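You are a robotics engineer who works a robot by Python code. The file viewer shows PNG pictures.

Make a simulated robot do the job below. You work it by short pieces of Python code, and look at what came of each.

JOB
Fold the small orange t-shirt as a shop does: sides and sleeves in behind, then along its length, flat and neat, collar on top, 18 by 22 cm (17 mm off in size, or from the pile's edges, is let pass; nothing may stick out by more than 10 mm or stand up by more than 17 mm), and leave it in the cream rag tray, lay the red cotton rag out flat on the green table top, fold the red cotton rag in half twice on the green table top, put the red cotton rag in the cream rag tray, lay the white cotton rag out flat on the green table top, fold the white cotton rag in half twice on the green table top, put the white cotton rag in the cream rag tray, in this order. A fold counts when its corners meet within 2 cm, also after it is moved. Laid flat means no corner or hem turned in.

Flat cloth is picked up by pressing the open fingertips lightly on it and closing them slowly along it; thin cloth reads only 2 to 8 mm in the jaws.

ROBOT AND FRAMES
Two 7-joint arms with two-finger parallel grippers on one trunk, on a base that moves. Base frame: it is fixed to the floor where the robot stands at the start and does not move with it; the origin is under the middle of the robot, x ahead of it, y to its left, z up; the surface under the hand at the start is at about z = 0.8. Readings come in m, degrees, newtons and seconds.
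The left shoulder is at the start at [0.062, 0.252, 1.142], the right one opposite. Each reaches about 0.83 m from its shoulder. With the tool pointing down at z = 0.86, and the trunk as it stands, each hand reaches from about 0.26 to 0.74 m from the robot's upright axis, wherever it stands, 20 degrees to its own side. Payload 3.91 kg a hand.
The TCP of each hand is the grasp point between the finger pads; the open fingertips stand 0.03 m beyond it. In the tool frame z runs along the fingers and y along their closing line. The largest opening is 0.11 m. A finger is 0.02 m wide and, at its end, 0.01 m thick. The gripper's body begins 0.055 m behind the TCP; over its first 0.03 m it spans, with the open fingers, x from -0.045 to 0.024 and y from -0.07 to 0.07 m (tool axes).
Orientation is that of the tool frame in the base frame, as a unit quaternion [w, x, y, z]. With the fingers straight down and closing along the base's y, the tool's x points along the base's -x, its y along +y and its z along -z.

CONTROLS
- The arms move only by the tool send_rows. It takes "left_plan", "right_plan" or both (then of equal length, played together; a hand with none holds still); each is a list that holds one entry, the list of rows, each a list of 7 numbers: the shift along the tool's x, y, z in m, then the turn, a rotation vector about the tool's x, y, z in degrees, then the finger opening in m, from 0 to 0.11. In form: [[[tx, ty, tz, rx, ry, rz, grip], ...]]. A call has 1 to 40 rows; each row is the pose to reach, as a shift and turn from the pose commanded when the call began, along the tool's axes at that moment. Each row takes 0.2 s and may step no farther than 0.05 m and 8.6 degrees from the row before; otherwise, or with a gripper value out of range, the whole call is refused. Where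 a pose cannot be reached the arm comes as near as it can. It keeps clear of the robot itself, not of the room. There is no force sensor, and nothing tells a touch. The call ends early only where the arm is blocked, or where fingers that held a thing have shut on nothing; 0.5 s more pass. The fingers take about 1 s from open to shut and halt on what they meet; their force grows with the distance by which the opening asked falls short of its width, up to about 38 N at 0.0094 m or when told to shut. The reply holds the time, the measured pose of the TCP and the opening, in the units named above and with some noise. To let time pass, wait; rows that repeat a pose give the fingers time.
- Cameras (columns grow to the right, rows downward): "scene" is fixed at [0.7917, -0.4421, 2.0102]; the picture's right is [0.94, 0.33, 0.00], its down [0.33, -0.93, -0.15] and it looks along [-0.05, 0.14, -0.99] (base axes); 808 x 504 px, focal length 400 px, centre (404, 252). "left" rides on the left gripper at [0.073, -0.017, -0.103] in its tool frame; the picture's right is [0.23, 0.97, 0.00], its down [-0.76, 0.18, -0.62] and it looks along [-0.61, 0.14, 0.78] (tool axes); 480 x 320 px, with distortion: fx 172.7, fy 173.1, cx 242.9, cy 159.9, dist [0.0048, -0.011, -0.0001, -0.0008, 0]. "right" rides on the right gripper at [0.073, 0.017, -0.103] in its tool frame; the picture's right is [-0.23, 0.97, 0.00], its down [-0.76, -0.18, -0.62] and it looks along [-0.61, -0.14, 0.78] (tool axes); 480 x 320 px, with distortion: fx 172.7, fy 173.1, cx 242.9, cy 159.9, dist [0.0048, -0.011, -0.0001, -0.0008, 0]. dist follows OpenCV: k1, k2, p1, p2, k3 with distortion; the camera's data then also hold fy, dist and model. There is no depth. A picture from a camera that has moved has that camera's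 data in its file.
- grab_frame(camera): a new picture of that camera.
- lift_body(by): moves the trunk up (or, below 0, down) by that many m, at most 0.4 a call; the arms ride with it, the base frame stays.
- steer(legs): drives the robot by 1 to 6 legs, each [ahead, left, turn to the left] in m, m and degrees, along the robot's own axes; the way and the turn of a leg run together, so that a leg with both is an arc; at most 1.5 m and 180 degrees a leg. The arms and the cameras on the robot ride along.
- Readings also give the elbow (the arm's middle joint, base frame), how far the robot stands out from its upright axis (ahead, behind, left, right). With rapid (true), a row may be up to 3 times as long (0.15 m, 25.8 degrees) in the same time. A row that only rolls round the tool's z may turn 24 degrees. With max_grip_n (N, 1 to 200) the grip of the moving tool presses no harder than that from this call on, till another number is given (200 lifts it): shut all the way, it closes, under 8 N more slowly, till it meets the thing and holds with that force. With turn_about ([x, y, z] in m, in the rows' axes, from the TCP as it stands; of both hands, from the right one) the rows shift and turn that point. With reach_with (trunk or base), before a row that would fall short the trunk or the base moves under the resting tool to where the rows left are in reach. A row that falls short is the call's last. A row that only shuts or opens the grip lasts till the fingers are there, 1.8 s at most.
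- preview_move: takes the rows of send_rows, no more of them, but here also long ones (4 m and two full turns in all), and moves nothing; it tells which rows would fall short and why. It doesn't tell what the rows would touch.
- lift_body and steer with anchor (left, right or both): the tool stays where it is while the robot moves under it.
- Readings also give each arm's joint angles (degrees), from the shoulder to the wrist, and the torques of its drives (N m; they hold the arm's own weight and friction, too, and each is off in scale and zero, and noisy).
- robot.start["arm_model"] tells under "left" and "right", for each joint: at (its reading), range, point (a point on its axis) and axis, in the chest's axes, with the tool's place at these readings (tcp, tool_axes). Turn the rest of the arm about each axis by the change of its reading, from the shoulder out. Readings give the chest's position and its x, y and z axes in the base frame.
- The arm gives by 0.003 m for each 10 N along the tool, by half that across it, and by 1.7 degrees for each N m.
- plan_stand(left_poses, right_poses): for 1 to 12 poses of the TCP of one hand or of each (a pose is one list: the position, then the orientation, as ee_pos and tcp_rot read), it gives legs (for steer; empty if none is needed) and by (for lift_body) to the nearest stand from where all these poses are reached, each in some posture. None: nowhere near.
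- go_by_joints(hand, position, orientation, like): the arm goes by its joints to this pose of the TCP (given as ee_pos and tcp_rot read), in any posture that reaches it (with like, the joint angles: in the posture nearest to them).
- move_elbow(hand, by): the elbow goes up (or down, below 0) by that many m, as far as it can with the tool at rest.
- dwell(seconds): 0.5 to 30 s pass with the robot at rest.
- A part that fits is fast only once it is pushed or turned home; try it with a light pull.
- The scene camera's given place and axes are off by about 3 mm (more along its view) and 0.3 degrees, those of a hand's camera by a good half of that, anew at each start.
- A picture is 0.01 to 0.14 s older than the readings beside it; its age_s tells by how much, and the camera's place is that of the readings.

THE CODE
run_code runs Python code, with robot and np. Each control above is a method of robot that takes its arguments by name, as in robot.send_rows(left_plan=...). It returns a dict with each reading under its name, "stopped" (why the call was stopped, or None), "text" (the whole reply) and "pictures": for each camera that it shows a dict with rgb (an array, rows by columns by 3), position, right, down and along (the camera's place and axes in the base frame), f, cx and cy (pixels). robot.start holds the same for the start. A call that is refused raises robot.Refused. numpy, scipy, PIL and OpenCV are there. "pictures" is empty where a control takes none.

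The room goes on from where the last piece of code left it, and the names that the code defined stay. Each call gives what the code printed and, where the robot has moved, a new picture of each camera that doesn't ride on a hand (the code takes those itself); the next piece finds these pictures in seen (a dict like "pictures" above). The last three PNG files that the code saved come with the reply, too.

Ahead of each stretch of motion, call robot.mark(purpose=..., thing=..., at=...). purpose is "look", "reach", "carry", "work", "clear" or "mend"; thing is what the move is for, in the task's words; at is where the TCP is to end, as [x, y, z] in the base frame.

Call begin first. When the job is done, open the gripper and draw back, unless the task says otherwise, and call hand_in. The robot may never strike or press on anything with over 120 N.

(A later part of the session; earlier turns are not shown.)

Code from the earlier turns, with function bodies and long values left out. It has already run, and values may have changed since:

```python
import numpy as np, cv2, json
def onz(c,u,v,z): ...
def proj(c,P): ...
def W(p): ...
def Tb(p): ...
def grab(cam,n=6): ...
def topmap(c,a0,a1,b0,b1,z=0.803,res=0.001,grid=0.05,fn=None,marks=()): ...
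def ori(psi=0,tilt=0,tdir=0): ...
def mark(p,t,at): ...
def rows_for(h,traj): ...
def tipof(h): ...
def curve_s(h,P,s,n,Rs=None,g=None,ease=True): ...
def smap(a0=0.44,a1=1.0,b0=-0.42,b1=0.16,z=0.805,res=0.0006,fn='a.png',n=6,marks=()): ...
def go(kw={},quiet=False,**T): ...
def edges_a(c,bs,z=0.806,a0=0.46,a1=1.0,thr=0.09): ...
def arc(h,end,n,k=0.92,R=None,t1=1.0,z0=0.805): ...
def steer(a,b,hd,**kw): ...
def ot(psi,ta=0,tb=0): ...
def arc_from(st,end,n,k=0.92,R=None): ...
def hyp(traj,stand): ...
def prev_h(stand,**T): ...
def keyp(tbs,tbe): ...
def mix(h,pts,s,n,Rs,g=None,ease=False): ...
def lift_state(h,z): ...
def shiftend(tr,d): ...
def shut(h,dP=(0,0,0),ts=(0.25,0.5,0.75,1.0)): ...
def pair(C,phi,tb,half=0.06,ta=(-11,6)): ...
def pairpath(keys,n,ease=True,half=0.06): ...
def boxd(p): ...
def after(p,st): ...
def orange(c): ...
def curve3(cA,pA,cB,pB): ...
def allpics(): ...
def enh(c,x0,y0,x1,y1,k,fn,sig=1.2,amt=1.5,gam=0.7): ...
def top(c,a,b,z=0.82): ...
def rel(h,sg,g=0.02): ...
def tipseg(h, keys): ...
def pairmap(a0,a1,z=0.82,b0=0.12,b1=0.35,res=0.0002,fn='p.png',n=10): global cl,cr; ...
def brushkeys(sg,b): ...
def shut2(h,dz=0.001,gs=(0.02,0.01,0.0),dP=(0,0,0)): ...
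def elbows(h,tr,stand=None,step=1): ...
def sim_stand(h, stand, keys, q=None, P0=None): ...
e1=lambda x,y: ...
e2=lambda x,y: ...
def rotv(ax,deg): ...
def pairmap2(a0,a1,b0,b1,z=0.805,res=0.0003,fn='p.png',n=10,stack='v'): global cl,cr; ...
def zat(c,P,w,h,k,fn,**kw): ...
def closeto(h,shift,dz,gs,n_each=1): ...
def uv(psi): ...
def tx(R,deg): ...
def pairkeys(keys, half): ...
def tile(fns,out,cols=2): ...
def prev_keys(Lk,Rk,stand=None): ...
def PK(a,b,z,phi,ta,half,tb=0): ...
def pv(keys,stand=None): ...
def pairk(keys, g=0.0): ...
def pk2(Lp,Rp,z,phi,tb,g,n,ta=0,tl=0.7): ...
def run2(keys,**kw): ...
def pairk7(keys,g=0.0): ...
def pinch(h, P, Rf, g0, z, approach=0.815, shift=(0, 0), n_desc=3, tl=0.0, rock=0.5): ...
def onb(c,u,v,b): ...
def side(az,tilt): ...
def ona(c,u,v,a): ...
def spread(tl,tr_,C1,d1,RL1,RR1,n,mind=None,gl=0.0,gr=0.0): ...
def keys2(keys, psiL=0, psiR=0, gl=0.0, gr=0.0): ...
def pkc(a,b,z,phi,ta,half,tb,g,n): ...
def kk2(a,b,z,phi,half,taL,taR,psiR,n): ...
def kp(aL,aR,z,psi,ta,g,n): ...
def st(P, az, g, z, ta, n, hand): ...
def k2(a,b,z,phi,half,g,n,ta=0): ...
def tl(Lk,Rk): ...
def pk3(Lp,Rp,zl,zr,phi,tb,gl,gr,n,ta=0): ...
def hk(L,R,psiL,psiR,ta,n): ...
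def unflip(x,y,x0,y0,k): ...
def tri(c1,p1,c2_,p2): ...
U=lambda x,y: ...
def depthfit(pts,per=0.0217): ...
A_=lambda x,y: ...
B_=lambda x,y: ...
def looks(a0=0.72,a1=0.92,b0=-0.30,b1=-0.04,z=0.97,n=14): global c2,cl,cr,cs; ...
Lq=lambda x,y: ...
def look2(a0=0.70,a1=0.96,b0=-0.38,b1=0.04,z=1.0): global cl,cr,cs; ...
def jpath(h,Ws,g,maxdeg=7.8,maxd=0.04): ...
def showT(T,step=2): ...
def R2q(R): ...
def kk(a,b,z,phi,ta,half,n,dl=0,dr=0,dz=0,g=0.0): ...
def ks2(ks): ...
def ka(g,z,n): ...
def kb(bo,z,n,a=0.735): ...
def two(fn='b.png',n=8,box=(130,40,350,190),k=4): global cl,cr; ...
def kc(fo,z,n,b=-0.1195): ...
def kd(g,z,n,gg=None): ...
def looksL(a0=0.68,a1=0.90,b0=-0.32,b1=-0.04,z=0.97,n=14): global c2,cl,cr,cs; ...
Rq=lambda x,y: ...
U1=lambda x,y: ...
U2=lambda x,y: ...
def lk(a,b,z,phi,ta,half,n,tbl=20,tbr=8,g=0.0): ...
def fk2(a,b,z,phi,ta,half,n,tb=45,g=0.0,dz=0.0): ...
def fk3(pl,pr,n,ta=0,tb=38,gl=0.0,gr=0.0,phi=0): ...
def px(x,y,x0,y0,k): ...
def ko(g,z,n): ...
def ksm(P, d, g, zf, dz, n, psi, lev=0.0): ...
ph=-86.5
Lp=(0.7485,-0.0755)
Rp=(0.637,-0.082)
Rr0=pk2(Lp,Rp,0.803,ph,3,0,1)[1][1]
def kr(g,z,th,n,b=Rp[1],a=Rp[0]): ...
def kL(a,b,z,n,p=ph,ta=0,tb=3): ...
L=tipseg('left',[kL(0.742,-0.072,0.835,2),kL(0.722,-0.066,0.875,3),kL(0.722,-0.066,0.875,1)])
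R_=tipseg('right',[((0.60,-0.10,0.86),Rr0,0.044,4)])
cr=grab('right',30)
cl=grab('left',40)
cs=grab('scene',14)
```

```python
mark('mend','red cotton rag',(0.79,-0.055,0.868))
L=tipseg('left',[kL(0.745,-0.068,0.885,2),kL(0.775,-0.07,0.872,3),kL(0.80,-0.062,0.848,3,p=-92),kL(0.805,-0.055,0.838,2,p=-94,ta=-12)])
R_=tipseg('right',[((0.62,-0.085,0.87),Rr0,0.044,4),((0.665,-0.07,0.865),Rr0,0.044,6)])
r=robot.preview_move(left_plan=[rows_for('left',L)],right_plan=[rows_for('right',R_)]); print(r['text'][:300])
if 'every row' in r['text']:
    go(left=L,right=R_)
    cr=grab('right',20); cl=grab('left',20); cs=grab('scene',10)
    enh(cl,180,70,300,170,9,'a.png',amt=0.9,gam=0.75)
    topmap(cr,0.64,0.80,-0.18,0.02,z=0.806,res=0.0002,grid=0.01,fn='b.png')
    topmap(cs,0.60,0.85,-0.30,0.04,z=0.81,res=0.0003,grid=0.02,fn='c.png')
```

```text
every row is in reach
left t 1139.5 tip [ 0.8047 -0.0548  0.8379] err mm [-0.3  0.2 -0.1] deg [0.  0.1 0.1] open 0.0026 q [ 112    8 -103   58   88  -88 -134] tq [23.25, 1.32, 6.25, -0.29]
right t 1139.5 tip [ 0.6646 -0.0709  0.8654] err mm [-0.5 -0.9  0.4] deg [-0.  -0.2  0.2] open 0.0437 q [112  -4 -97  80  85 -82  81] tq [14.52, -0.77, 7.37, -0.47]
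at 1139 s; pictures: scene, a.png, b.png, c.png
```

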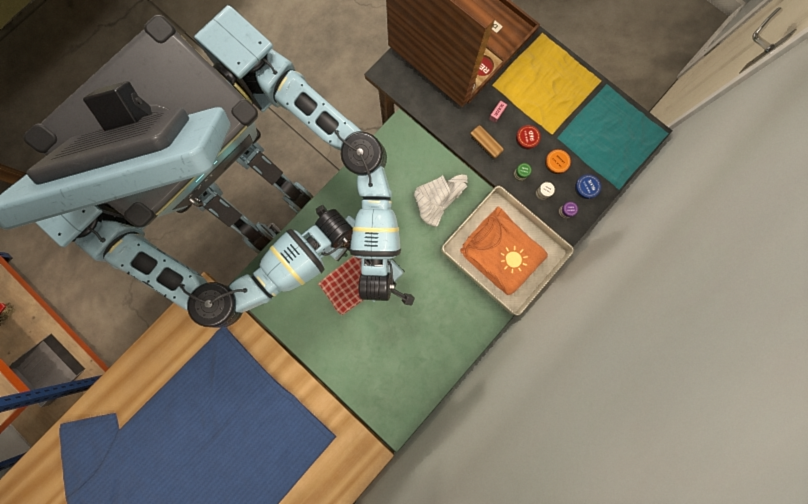

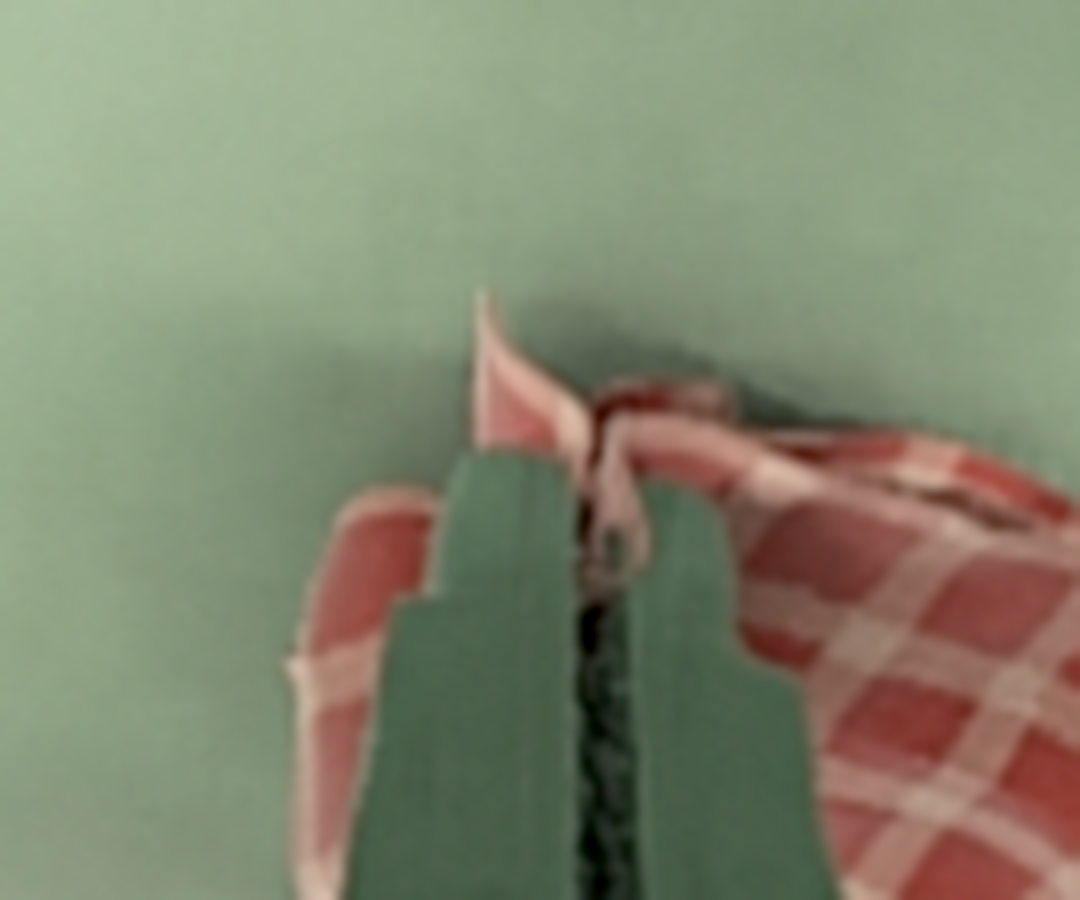

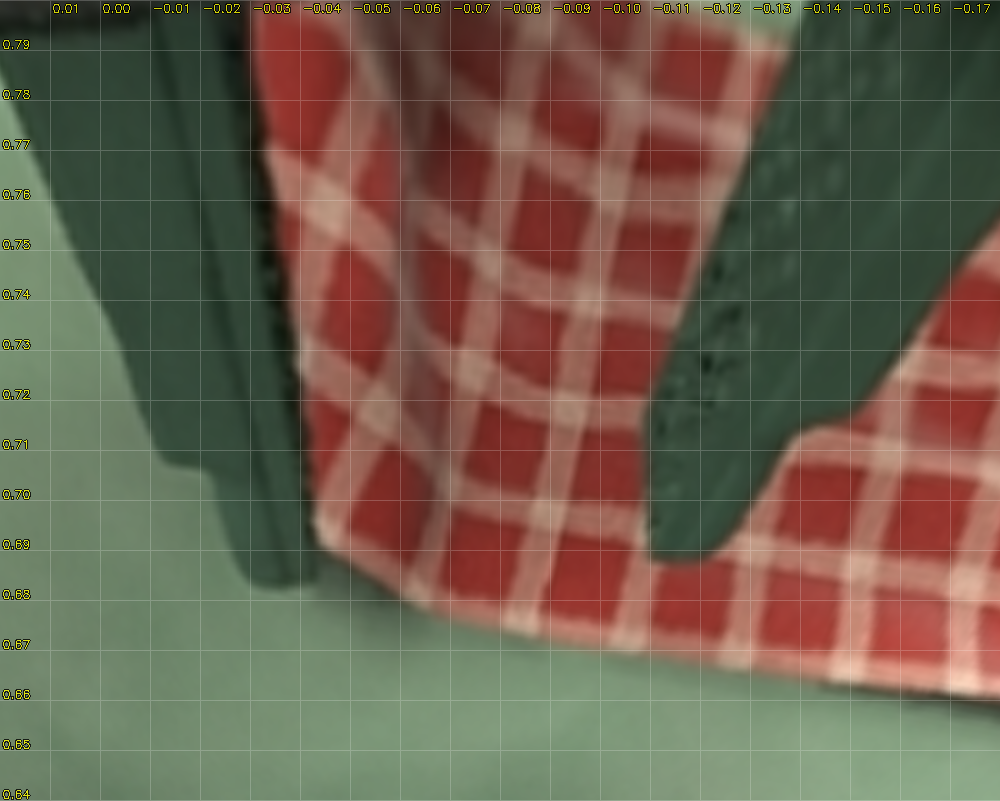

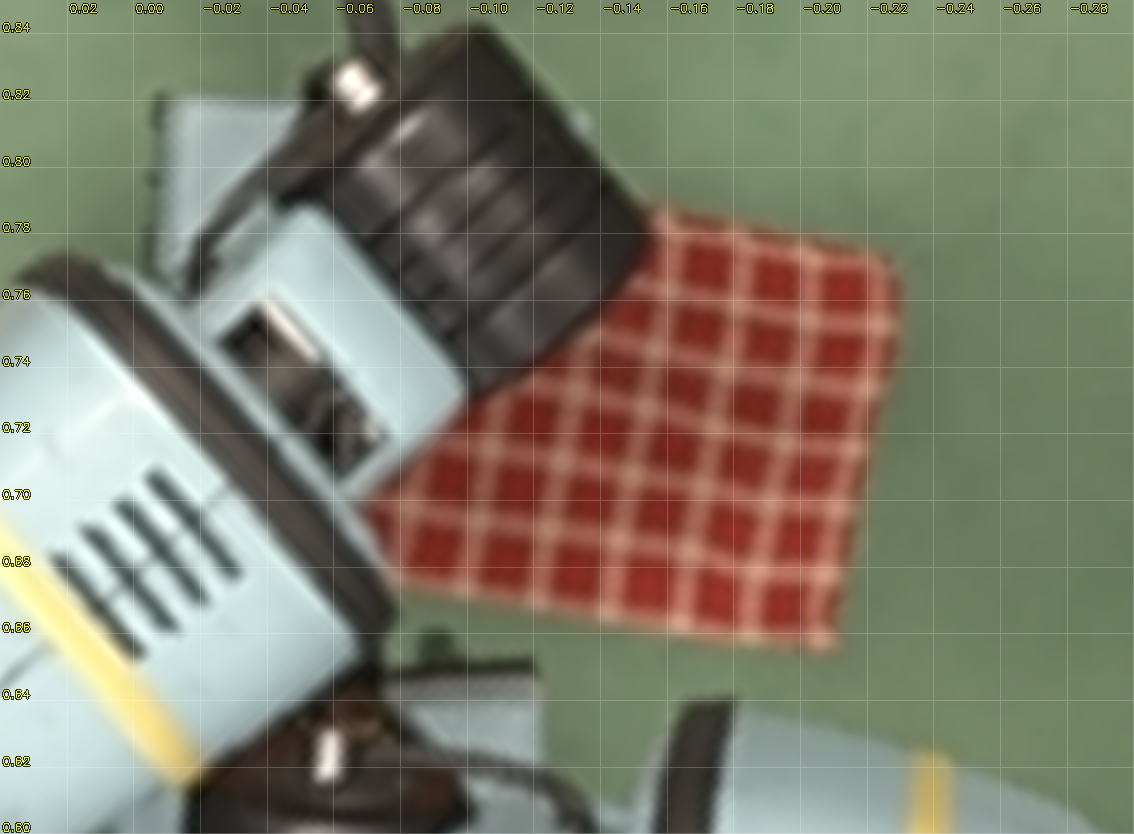

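```python
mark('look','red cotton rag',(0.665,-0.08,0.885))
go(right=tipseg('right',[((0.665,-0.085,0.855),Rr0,0.014,4)]))
cr=grab('right',40)
enh(cr,220,90,350,190,9,'a.png',amt=0.9,gam=0.7)
topmap(cr,0.66,0.82,-0.12,0.06,z=0.806,res=0.0002,grid=0.01,fn='b.png')
print(Tb(cr['position']))
```

```text
right t 1140.7 tip [ 0.6652 -0.0857  0.8549] err mm [ 0.  -0.7 -0.1] deg [-0.  -0.3  0.2] open 0.0137 q [111  -1 -97  83  83 -82  81] tq [14.2, -0.22, 7.56, -0.57]
[ 0.5853 -0.074   0.9834]
at 1141 s; pictures: scene, a.png, b.png
```

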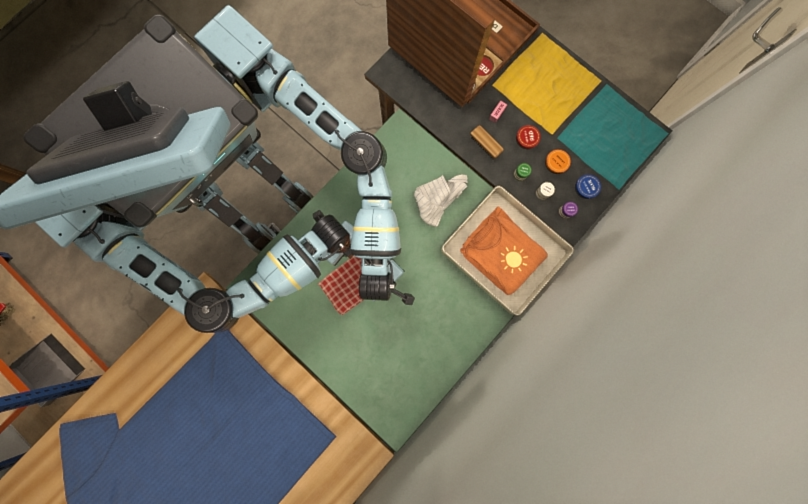

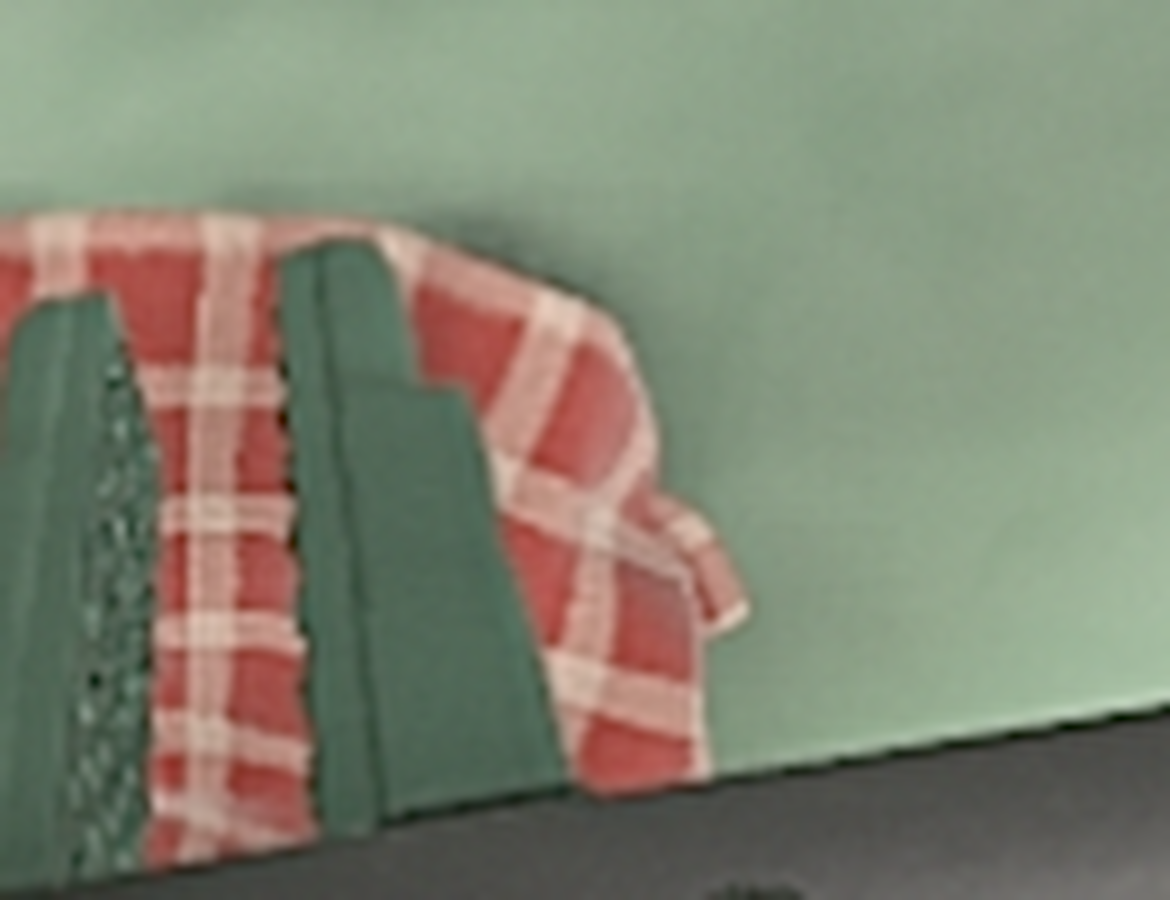

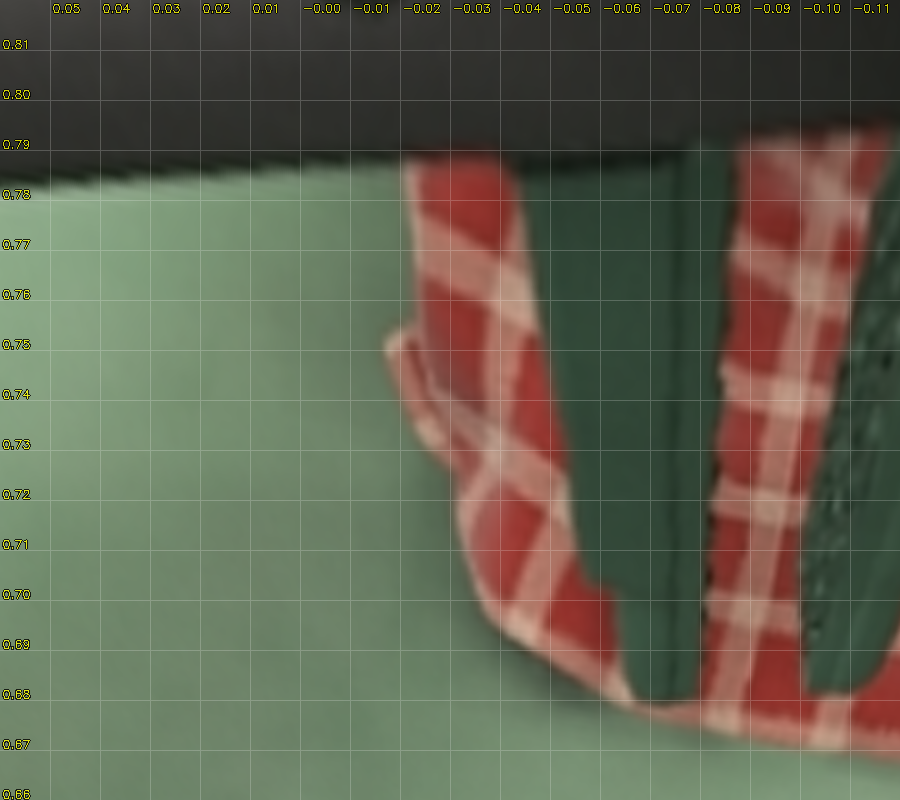

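```python
mark('mend','red cotton rag',(0.795,-0.12,0.845))
Rr1=pk2(Lp,Rp,0.803,-98,3,0,1)[1][1]
R_=tipseg('right',[((0.684,-0.103,0.825),Rr1,0.014,3),((0.685,-0.105,0.8032),Rr1,0.014,3)])
go(right=R_,quiet=True)
L=tipseg('left',[kL(0.802,-0.075,0.826,3,p=-98,ta=-16),kL(0.797,-0.10,0.819,3,p=-98,ta=-16),kL(0.793,-0.125,0.815,3,p=-98,ta=-12)])
R_=tipseg('right',[((0.682,-0.127,0.8032),Rr1,0.014,3),((0.678,-0.155,0.8032),Rr1,0.014,3),((0.674,-0.182,0.8032),Rr1,0.014,3)])
r=robot.preview_move(left_plan=[rows_for('left',L)],right_plan=[rows_for('right',R_)]); print(r['text'][:300])
if 'every row' in r['text']:
    go(left=L,right=R_)
    cr=grab('right',20); cl=grab('left',20); cs=grab('scene',10)
    enh(cl,150,70,300,180,8,'a.png',amt=0.9,gam=0.75)
    topmap(cr,0.65,0.81,-0.22,-0.0,z=0.806,res=0.0002,grid=0.01,fn='b.png')
    topmap(cs,0.60,0.85,-0.34,0.02,z=0.81,res=0.0003,grid=0.02,fn='c.png')
```

```text
every row is in reach
left t 1144.8 tip [ 0.7932 -0.1246  0.815 ] err mm [ 0.2  0.5 -0. ] deg [-0.2 -0.1  0.2] open 0.0026 q [ 109   -2 -102   50   86  -87 -135] tq [21.77, -0.65, 5.73, -0.29]
right t 1144.8 tip [ 0.6734 -0.1826  0.804 ] err mm [-0.6 -0.6  0.8] deg [ 0.  -0.1  0.1] open 0.0137 q [ 108   14 -102   93   78  -77   90] tq [13.57, -0.42, 6.98, -0.27]
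at 1145 s; pictures: scene, a.png, b.png, c.png
```

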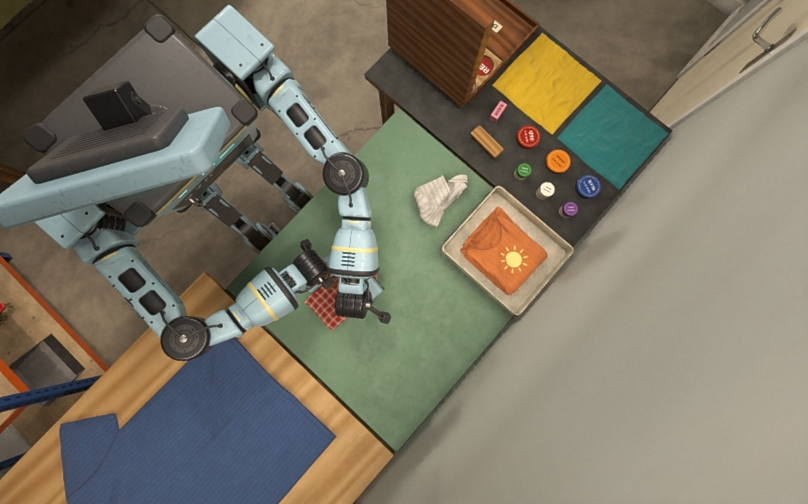

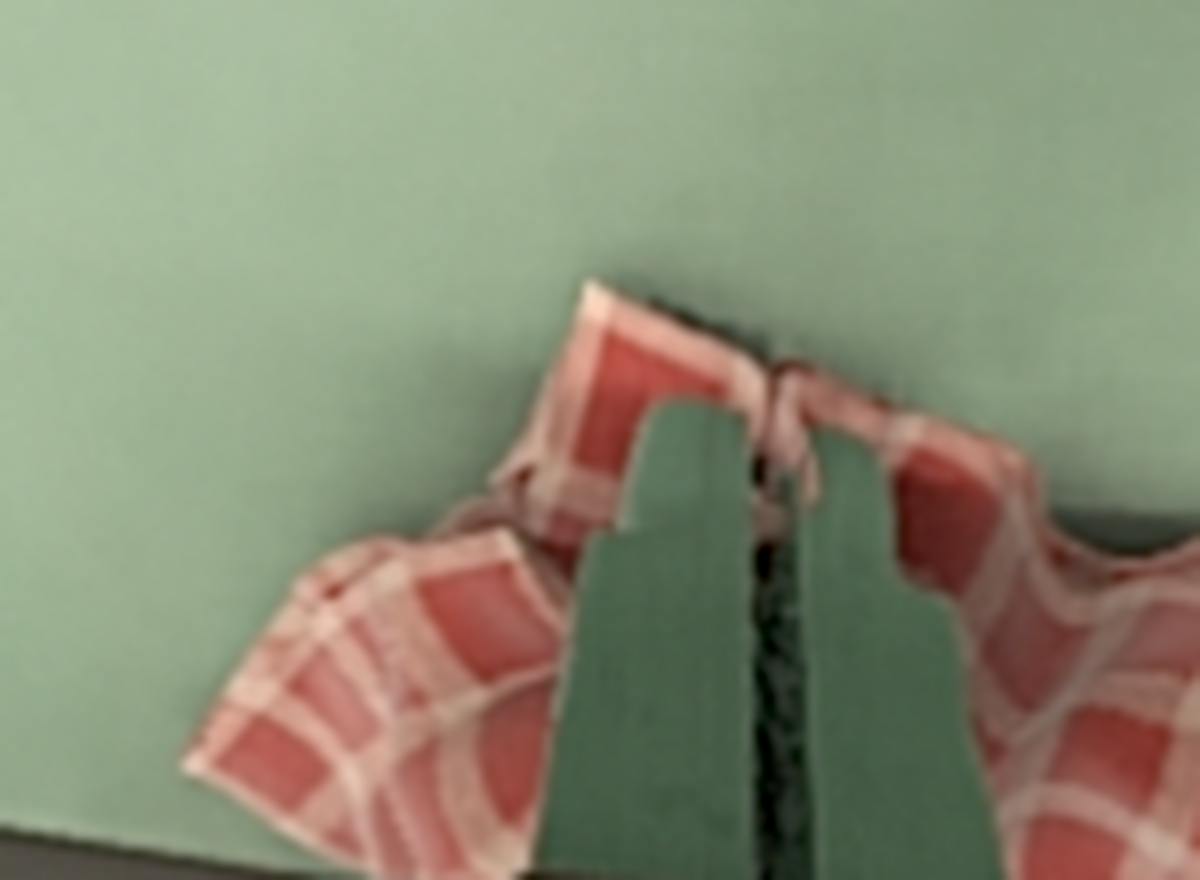

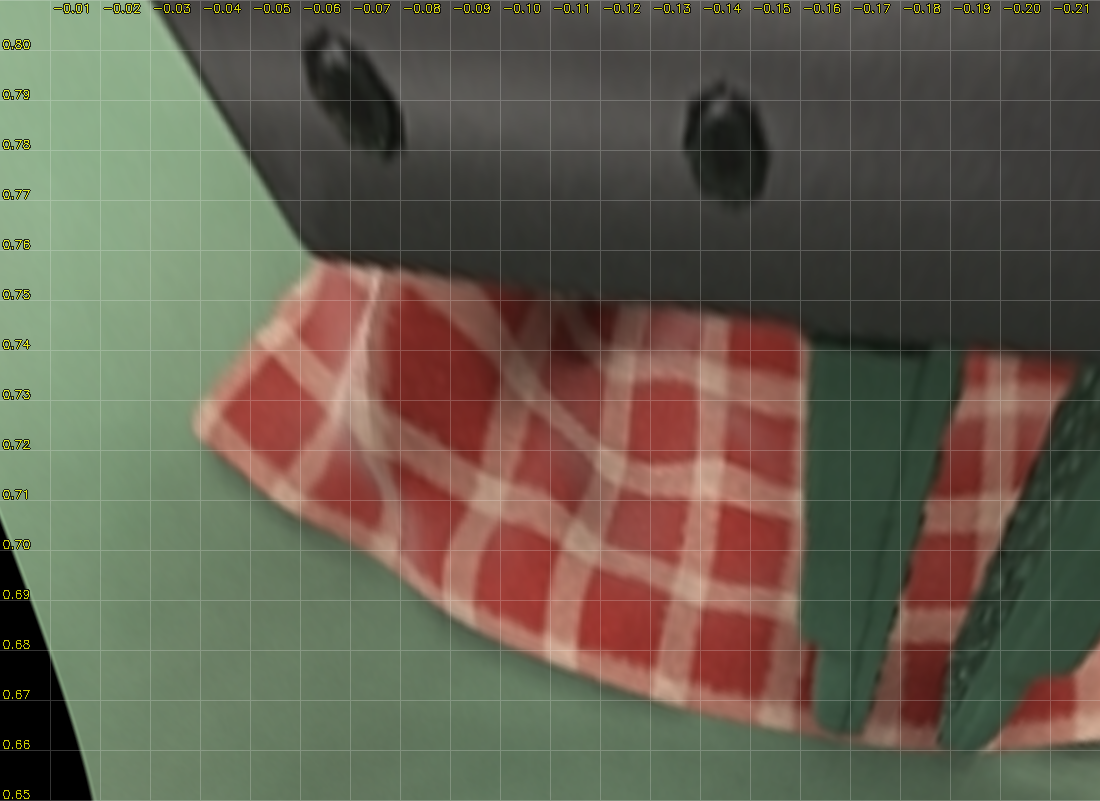

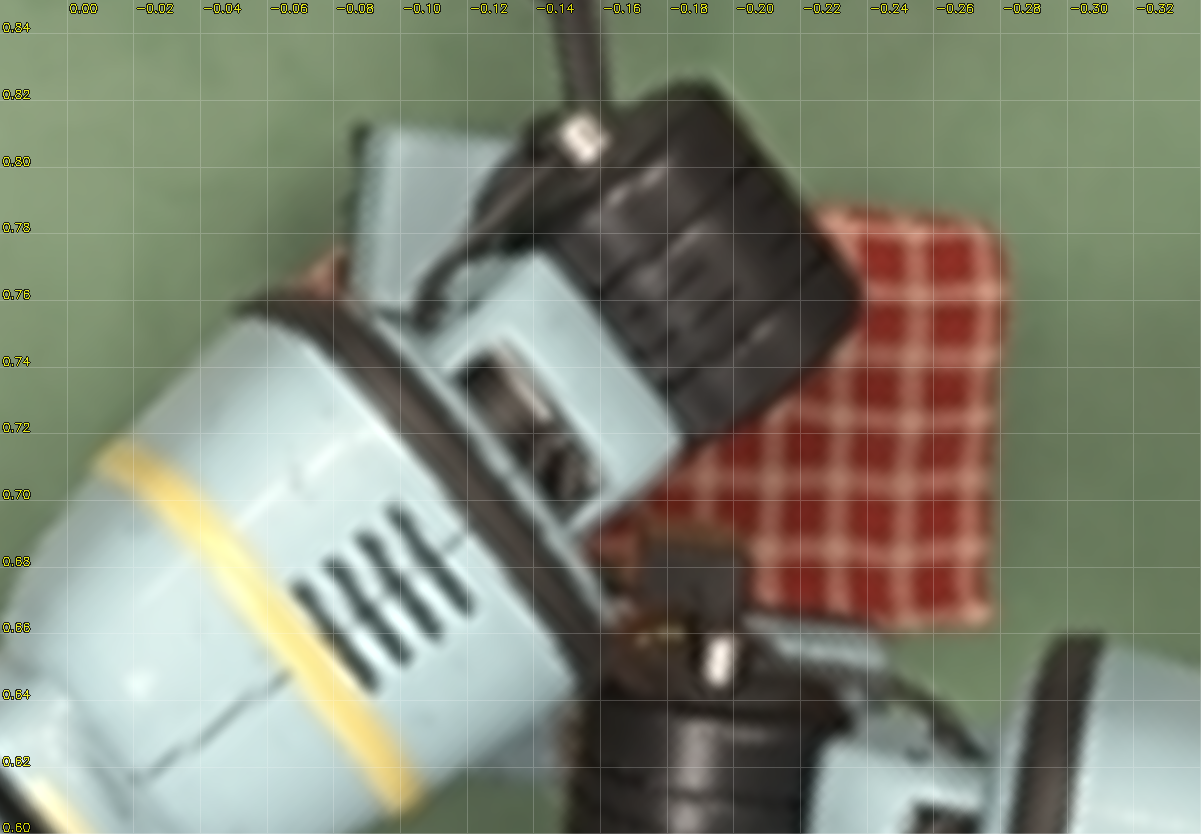

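```python
mark('mend','red cotton rag',(0.705,-0.08,0.86))
go(left=tipseg('left',[kL(0.793,-0.102,0.812,4,p=-97,ta=0,tb=6)]),quiet=True)
Rr2=pk2(Lp,Rp,0.803,-118,8,0,1)[1][1]
R_=tipseg('right',[((0.672,-0.18,0.83),Rr1,0.02,2),((0.685,-0.11,0.84),pk2(Lp,Rp,0.803,-108,8,0,1)[1][1],0.042,4),((0.697,-0.075,0.835),Rr2,0.042,3)])
r=robot.preview_move(right_plan=[rows_for('right',R_)]); print(r['text'][:300])
if 'every row' in r['text']:
    go(right=R_)
    cr=grab('right',20); cl=grab('left',20)
    enh(cl,150,70,320,180,7,'a.png',amt=0.9,gam=0.75)
    topmap(cr,0.65,0.81,-0.18,0.01,z=0.806,res=0.0002,grid=0.01,fn='b.png')
```

```text
right hand would fall short: row 8, 9 (row 8: the arm would meet the other arm; short by 0.006 m and 2.0 degrees; the last pose is in reach with the trunk moved by 0.05 m; with reach_with the robot looks for a place from which the rows are in reach)
at 1146 s; pictures: scene
```

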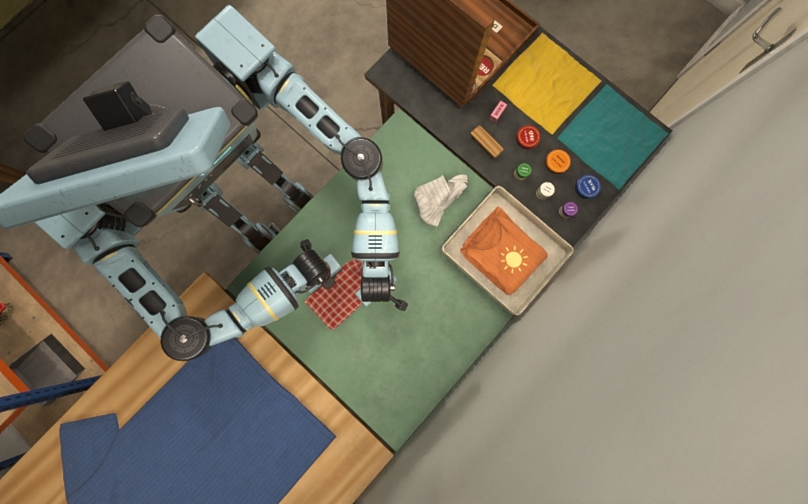

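```python
Rr3=ot(-6,14,4)
R_=tipseg('right',[((0.672,-0.18,0.83),Rr1,0.014,2),((0.68,-0.12,0.84),ot(-7,9,2),0.014,3),((0.692,-0.078,0.832),Rr3,0.014,3)])
r=robot.preview_move(right_plan=[rows_for('right',R_)]); print(r['text'][:300])
if 'every row' in r['text']:
    go(right=R_)
    cr=grab('right',20); cl=grab('left',20)
    enh(cl,150,70,320,180,7,'a.png',amt=0.9,gam=0.75)
    topmap(cr,0.65,0.81,-0.18,0.01,z=0.806,res=0.0002,grid=0.01,fn='b.png')
```

```text
every row is in reach
right t 1148.2 tip [ 0.692  -0.0788  0.8326] err mm [ 0.1 -0.8  0.7] deg [0.  0.2 0.3] open 0.0137 q [ 110    0 -101   86   71  -74   96] tq [14.03, -0.26, 7.68, -0.29]
at 1148 s; pictures: scene, a.png, b.png
```

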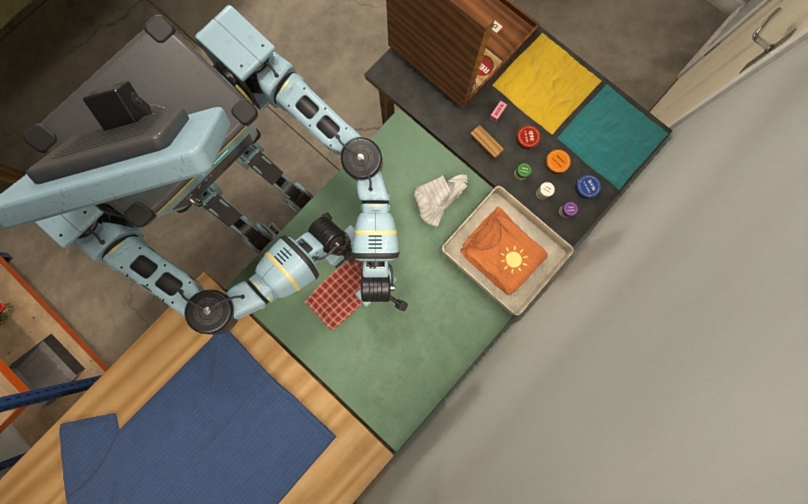

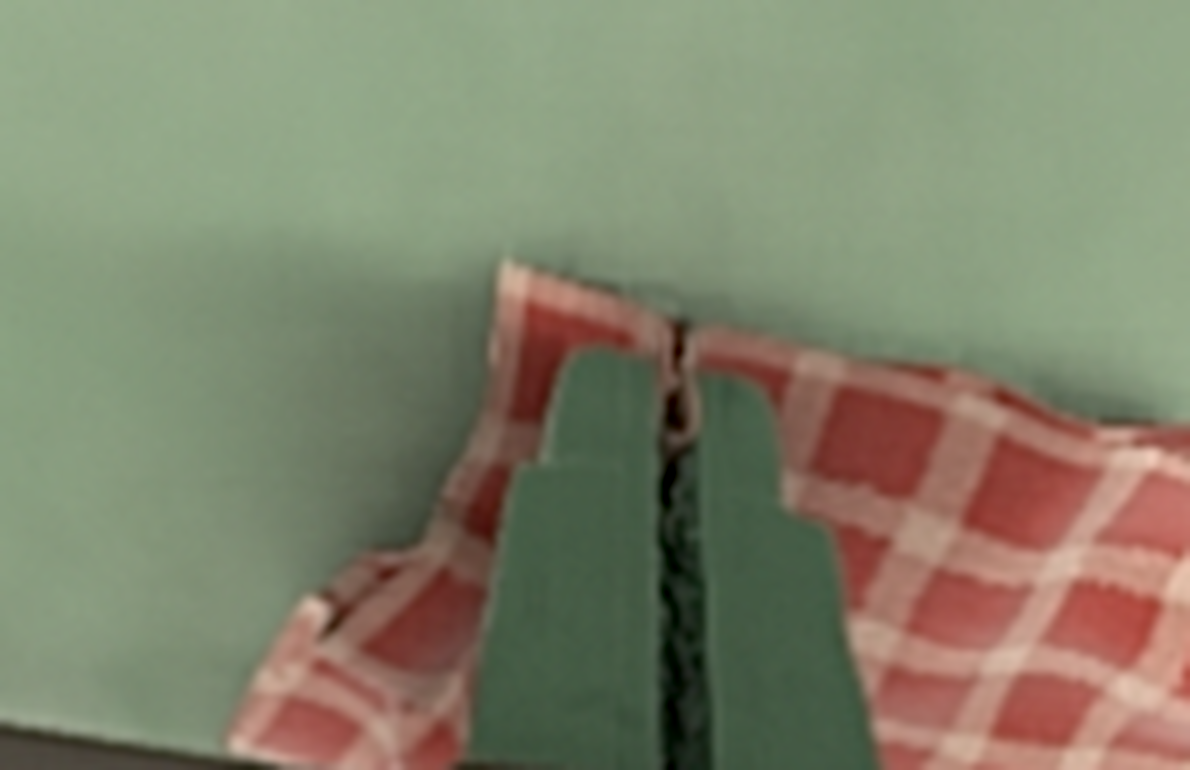

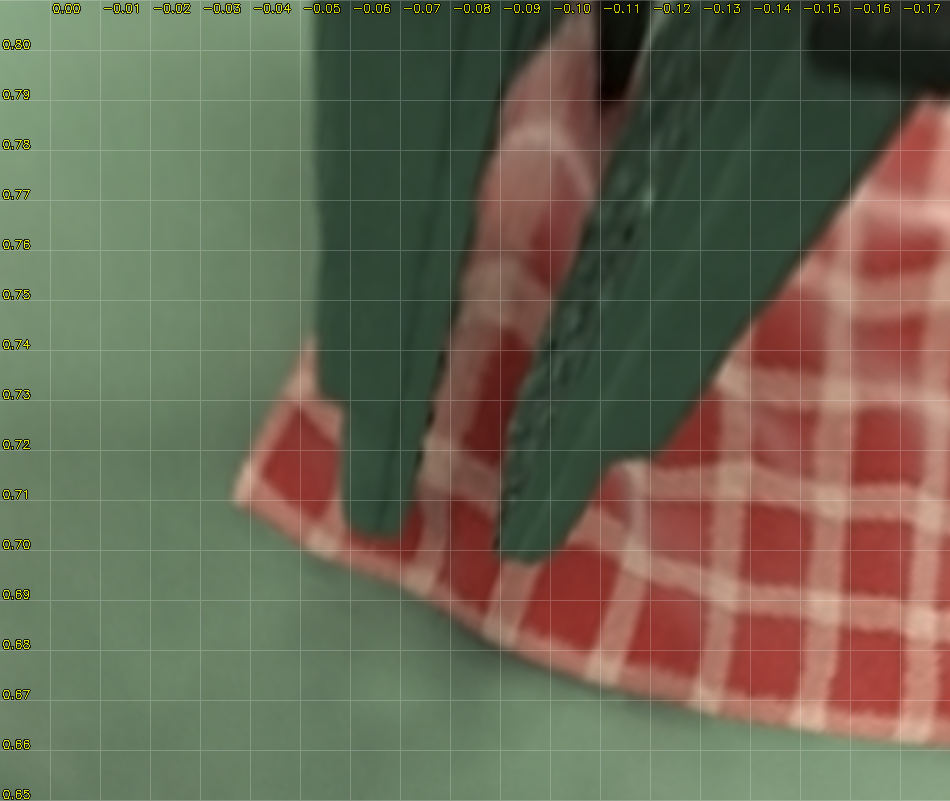

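```python
mark('mend','red cotton rag',(0.685,-0.06,0.835))
Rr3=ot(-10,12,0)
R_=tipseg('right',[((0.706,-0.07,0.82),Rr3,0.014,2),((0.713,-0.066,0.8048),Rr3,0.014,3),((0.70,-0.062,0.8048),ot(-8,10,0),0.014,3),((0.688,-0.060,0.8044),ot(-6,8,0),0.014,3),((0.688,-0.060,0.8044),ot(-6,8,0),0.014,1),((0.684,-0.064,0.822),ot(-6,5,0),0.02,2),((0.68,-0.070,0.828),ot(-6,4,0),0.042,2)])
r=robot.preview_move(right_plan=[rows_for('right',R_)]); print(r['text'][:300])
if 'every row' in r['text']:
    go(right=R_)
    cr=grab('right',20); cl=grab('left',20)
    enh(cl,150,70,320,180,7,'a.png',amt=0.9,gam=0.75)
    topmap(cr,0.65,0.81,-0.18,0.01,z=0.806,res=0.0002,grid=0.01,fn='b.png')
```

```text
right hand would fall short: row 2, 3, 4, 5, 6, 7, 8, 9, 10, 11, 12, 13, 14, 15, 16 (row 2: the arm would meet the other arm; short by 0.003 m and 1.0 degrees; the last pose is in reach with the trunk moved by 0.05 m; with reach_with the robot looks for a place from which the rows are in reach)
at 1148 s; pictures: scene
```

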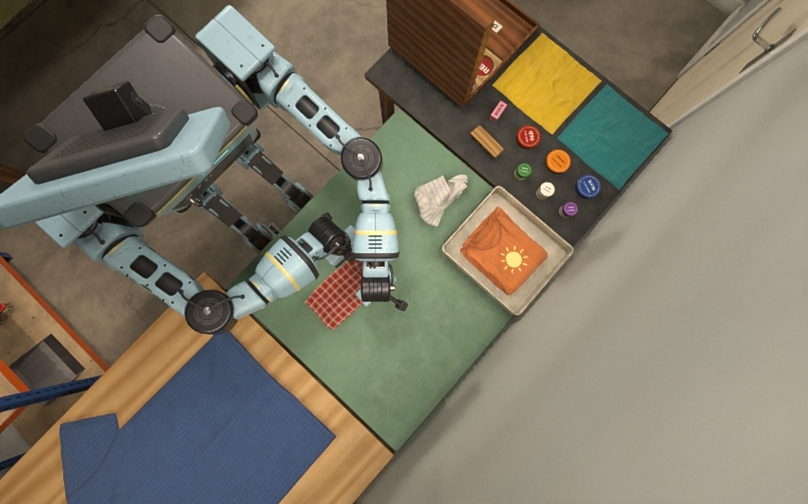

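```python
Rr3=ot(-8,16,5)
L=tipseg('left',[kL(0.793,-0.102,0.813,3,p=-97,ta=14,tb=6)])
R_=tipseg('right',[((0.695,-0.078,0.83),Rr3,0.014,2),((0.706,-0.07,0.82),Rr3,0.014,2),((0.713,-0.066,0.8065),Rr3,0.014,3),((0.70,-0.062,0.806),ot(-7,14,3),0.014,3),((0.688,-0.060,0.8052),ot(-6,12,1),0.014,3),((0.688,-0.060,0.8052),ot(-6,12,1),0.014,1),((0.684,-0.064,0.822),ot(-6,9,0),0.02,2),((0.68,-0.070,0.828),ot(-6,7,0),0.042,2)])
L=L+[L[-1]]*(len(R_)-len(L))
r=robot.preview_move(left_plan=[rows_for('left',L)],right_plan=[rows_for('right',R_)]); print(r['text'][:300])
if 'every row' in r['text']:
    go(left=L,right=R_)
    cr=grab('right',20); cl=grab('left',20)
    enh(cl,150,70,320,180,7,'a.png',amt=0.9,gam=0.75)
    topmap(cr,0.65,0.81,-0.18,0.01,z=0.806,res=0.0002,grid=0.01,fn='b.png')
```

```text
every row is in reach
left t 1152.2 tip [ 0.7929 -0.1018  0.8125] err mm [-0.2  0.1 -0.4] deg [ 0.3 -0.2  0.3] open 0.0026 q [ 104   14  -92   58   97  -78 -146] tq [22.38, 0.35, 6.65, 1.06]
right t 1152.2 tip [ 0.6796 -0.0714  0.8286] err mm [-0.5 -1.5  0.6] deg [ 0.1 -0.2  0.2] open 0.0425 q [ 109   -4 -100   79   78  -79   91] tq [13.93, -1.03, 7.58, -0.51]
at 1152 s; pictures: scene, a.png, b.png
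```

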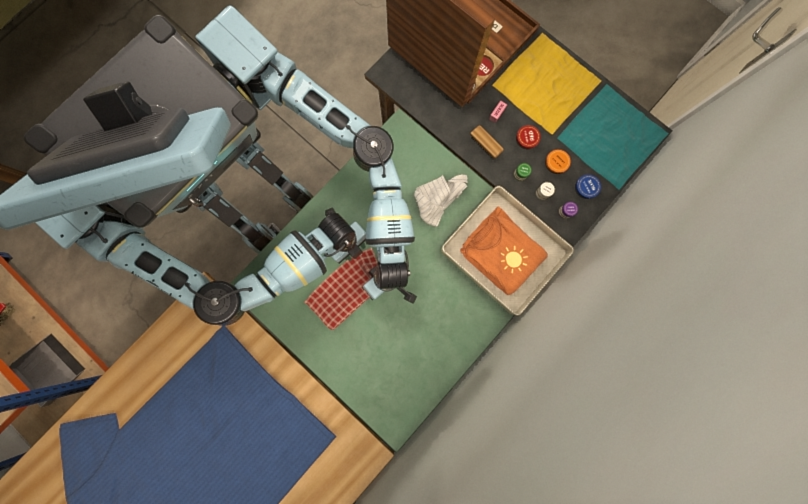

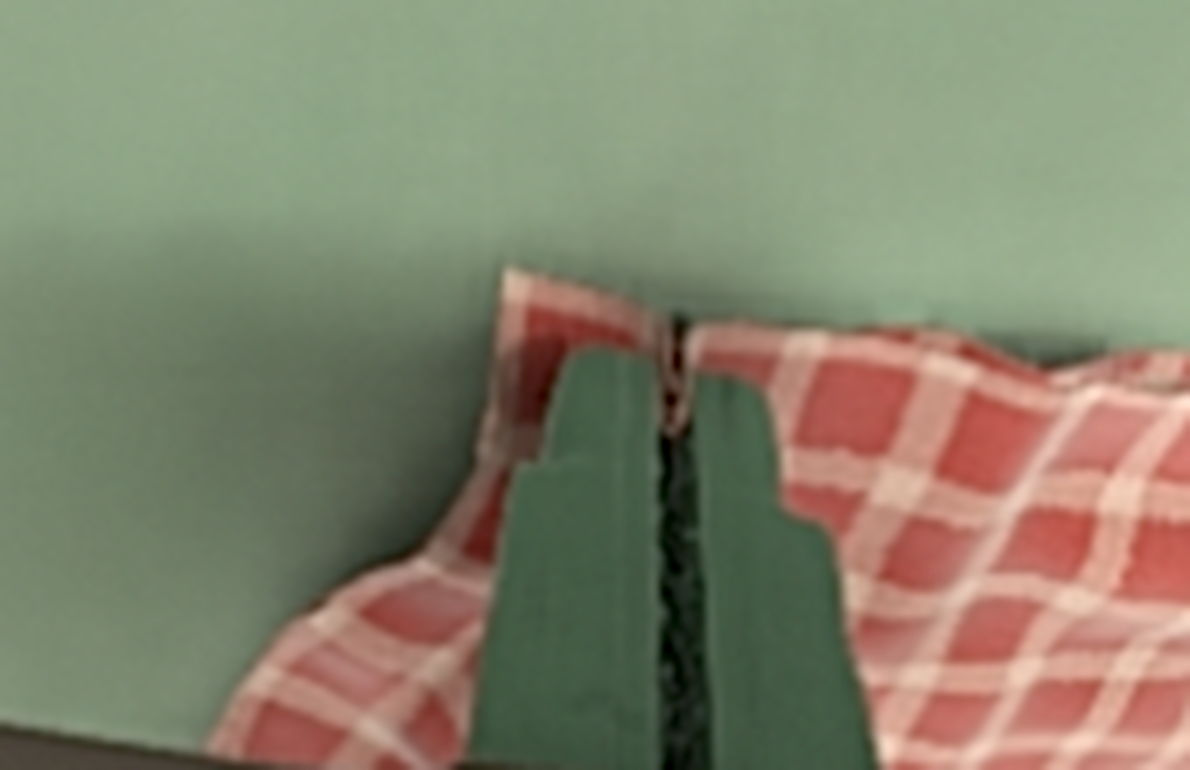

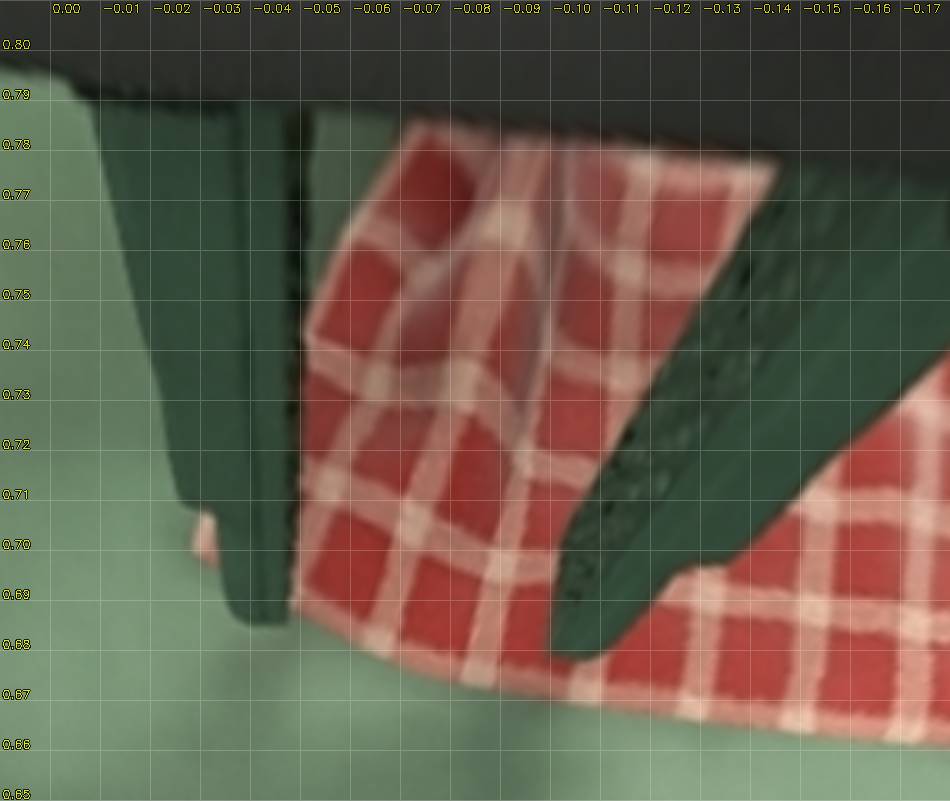

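```python
mark('mend','red cotton rag',(0.68,-0.088,0.832))
psi=-19; yv,fv=uv(psi); Pc=np.array([0.689,-0.070,0])
def kq(g,z,th,n,ta=6):
    R=rotv(fv,th)@ori(psi,ta,psi); c=Pc-yv*(0.043-g)/2*0.8; c=np.array([c[0],c[1],z]); return (c,R,g,n)
R_=tipseg('right',[kq(0.043,0.815,0.5,2),kq(0.043,0.8012,0.5,3)]+[kq(g,0.8012,0.5,1) for g in(0.037,0.031,0.025,0.019)]+[kq(0.019,0.8012,0.5,1)])
r=robot.preview_move(right_plan=[rows_for('right',R_)]); print(r['text'][:300])
if 'every row' in r['text']:
    go(right=R_)
    cr=grab('right',14)
    enh(cr,170,80,290,160,9,'a.png',amt=0.8,gam=0.7)
```

```text
every row is in reach
right t 1154.3 tip [ 0.6858 -0.0791  0.8038] err mm [-0.2 -0.   2.6] deg [-0.  -0.2  0.2] open 0.0173 q [ 107   -5 -101   75   78  -78  101] tq [12.52, -1.65, 5.86, -0.6]
at 1154 s; pictures: scene, a.png
```

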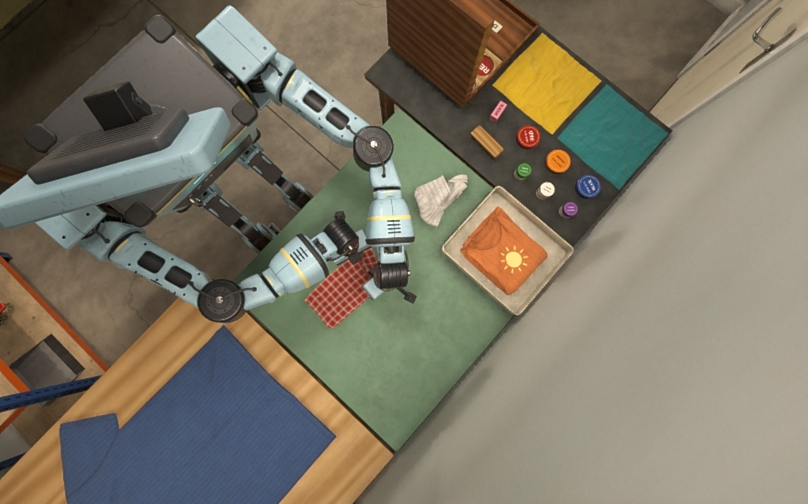

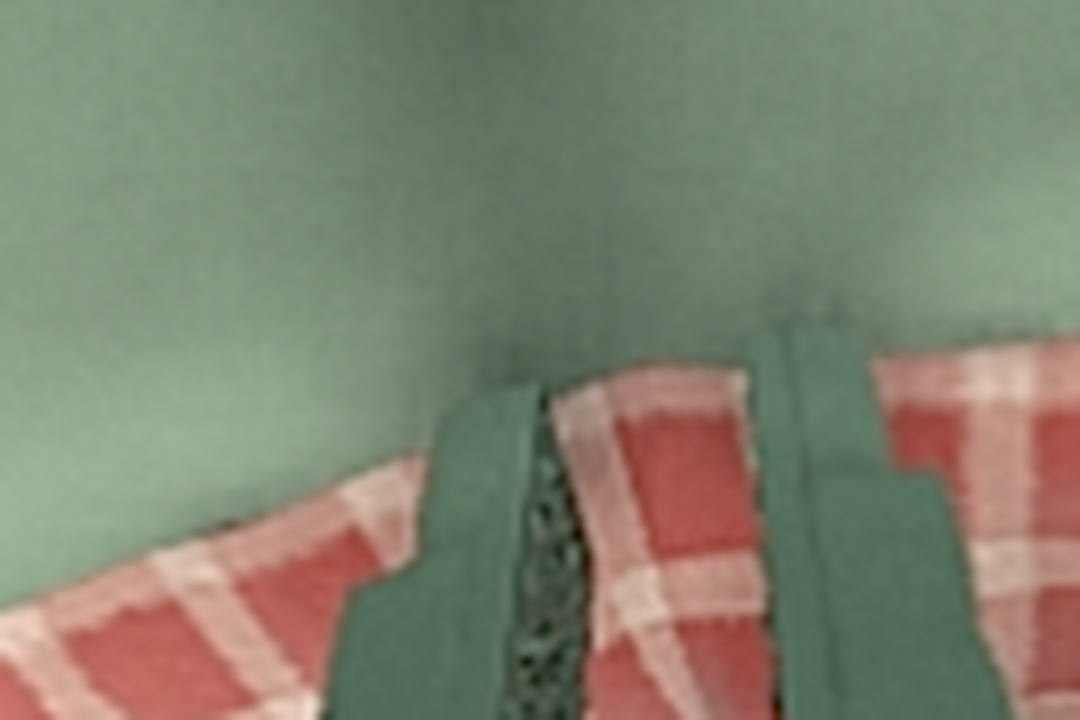

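```python
mark('mend','red cotton rag',(0.69,-0.088,0.832))
psi=-20; yv,fv=uv(psi); Pc=np.array([0.6975,-0.072,0])
k0=kq(0.019,0.818,0.3,1); k0=((0.686,-0.079,0.818),k0[1],0.019,2)
R_=tipseg('right',[k0,kq(0.043,0.819,0.2,3,ta=4),kq(0.043,0.8015,0.2,3,ta=4)]+[kq(g,0.8015,0.2,1,ta=4) for g in(0.037,0.031,0.025,0.019)]+[kq(0.019,0.8015,0.2,1,ta=4)])
r=robot.preview_move(right_plan=[rows_for('right',R_)]); print(r['text'][:300])
if 'every row' in r['text']:
    go(right=R_)
    cr=grab('right',14)
    enh(cr,170,80,290,160,9,'a.png',amt=0.8,gam=0.7)
```

```text
every row is in reach
right t 1157.1 tip [ 0.6936 -0.0807  0.804 ] err mm [-0.5  0.2  2.5] deg [0.2 0.2 0.1] open 0.0168 q [106  -5 -99  71  79 -79  98] tq [13.08, -0.83, 5.61, 0.47]
at 1157 s; pictures: scene, a.png
```

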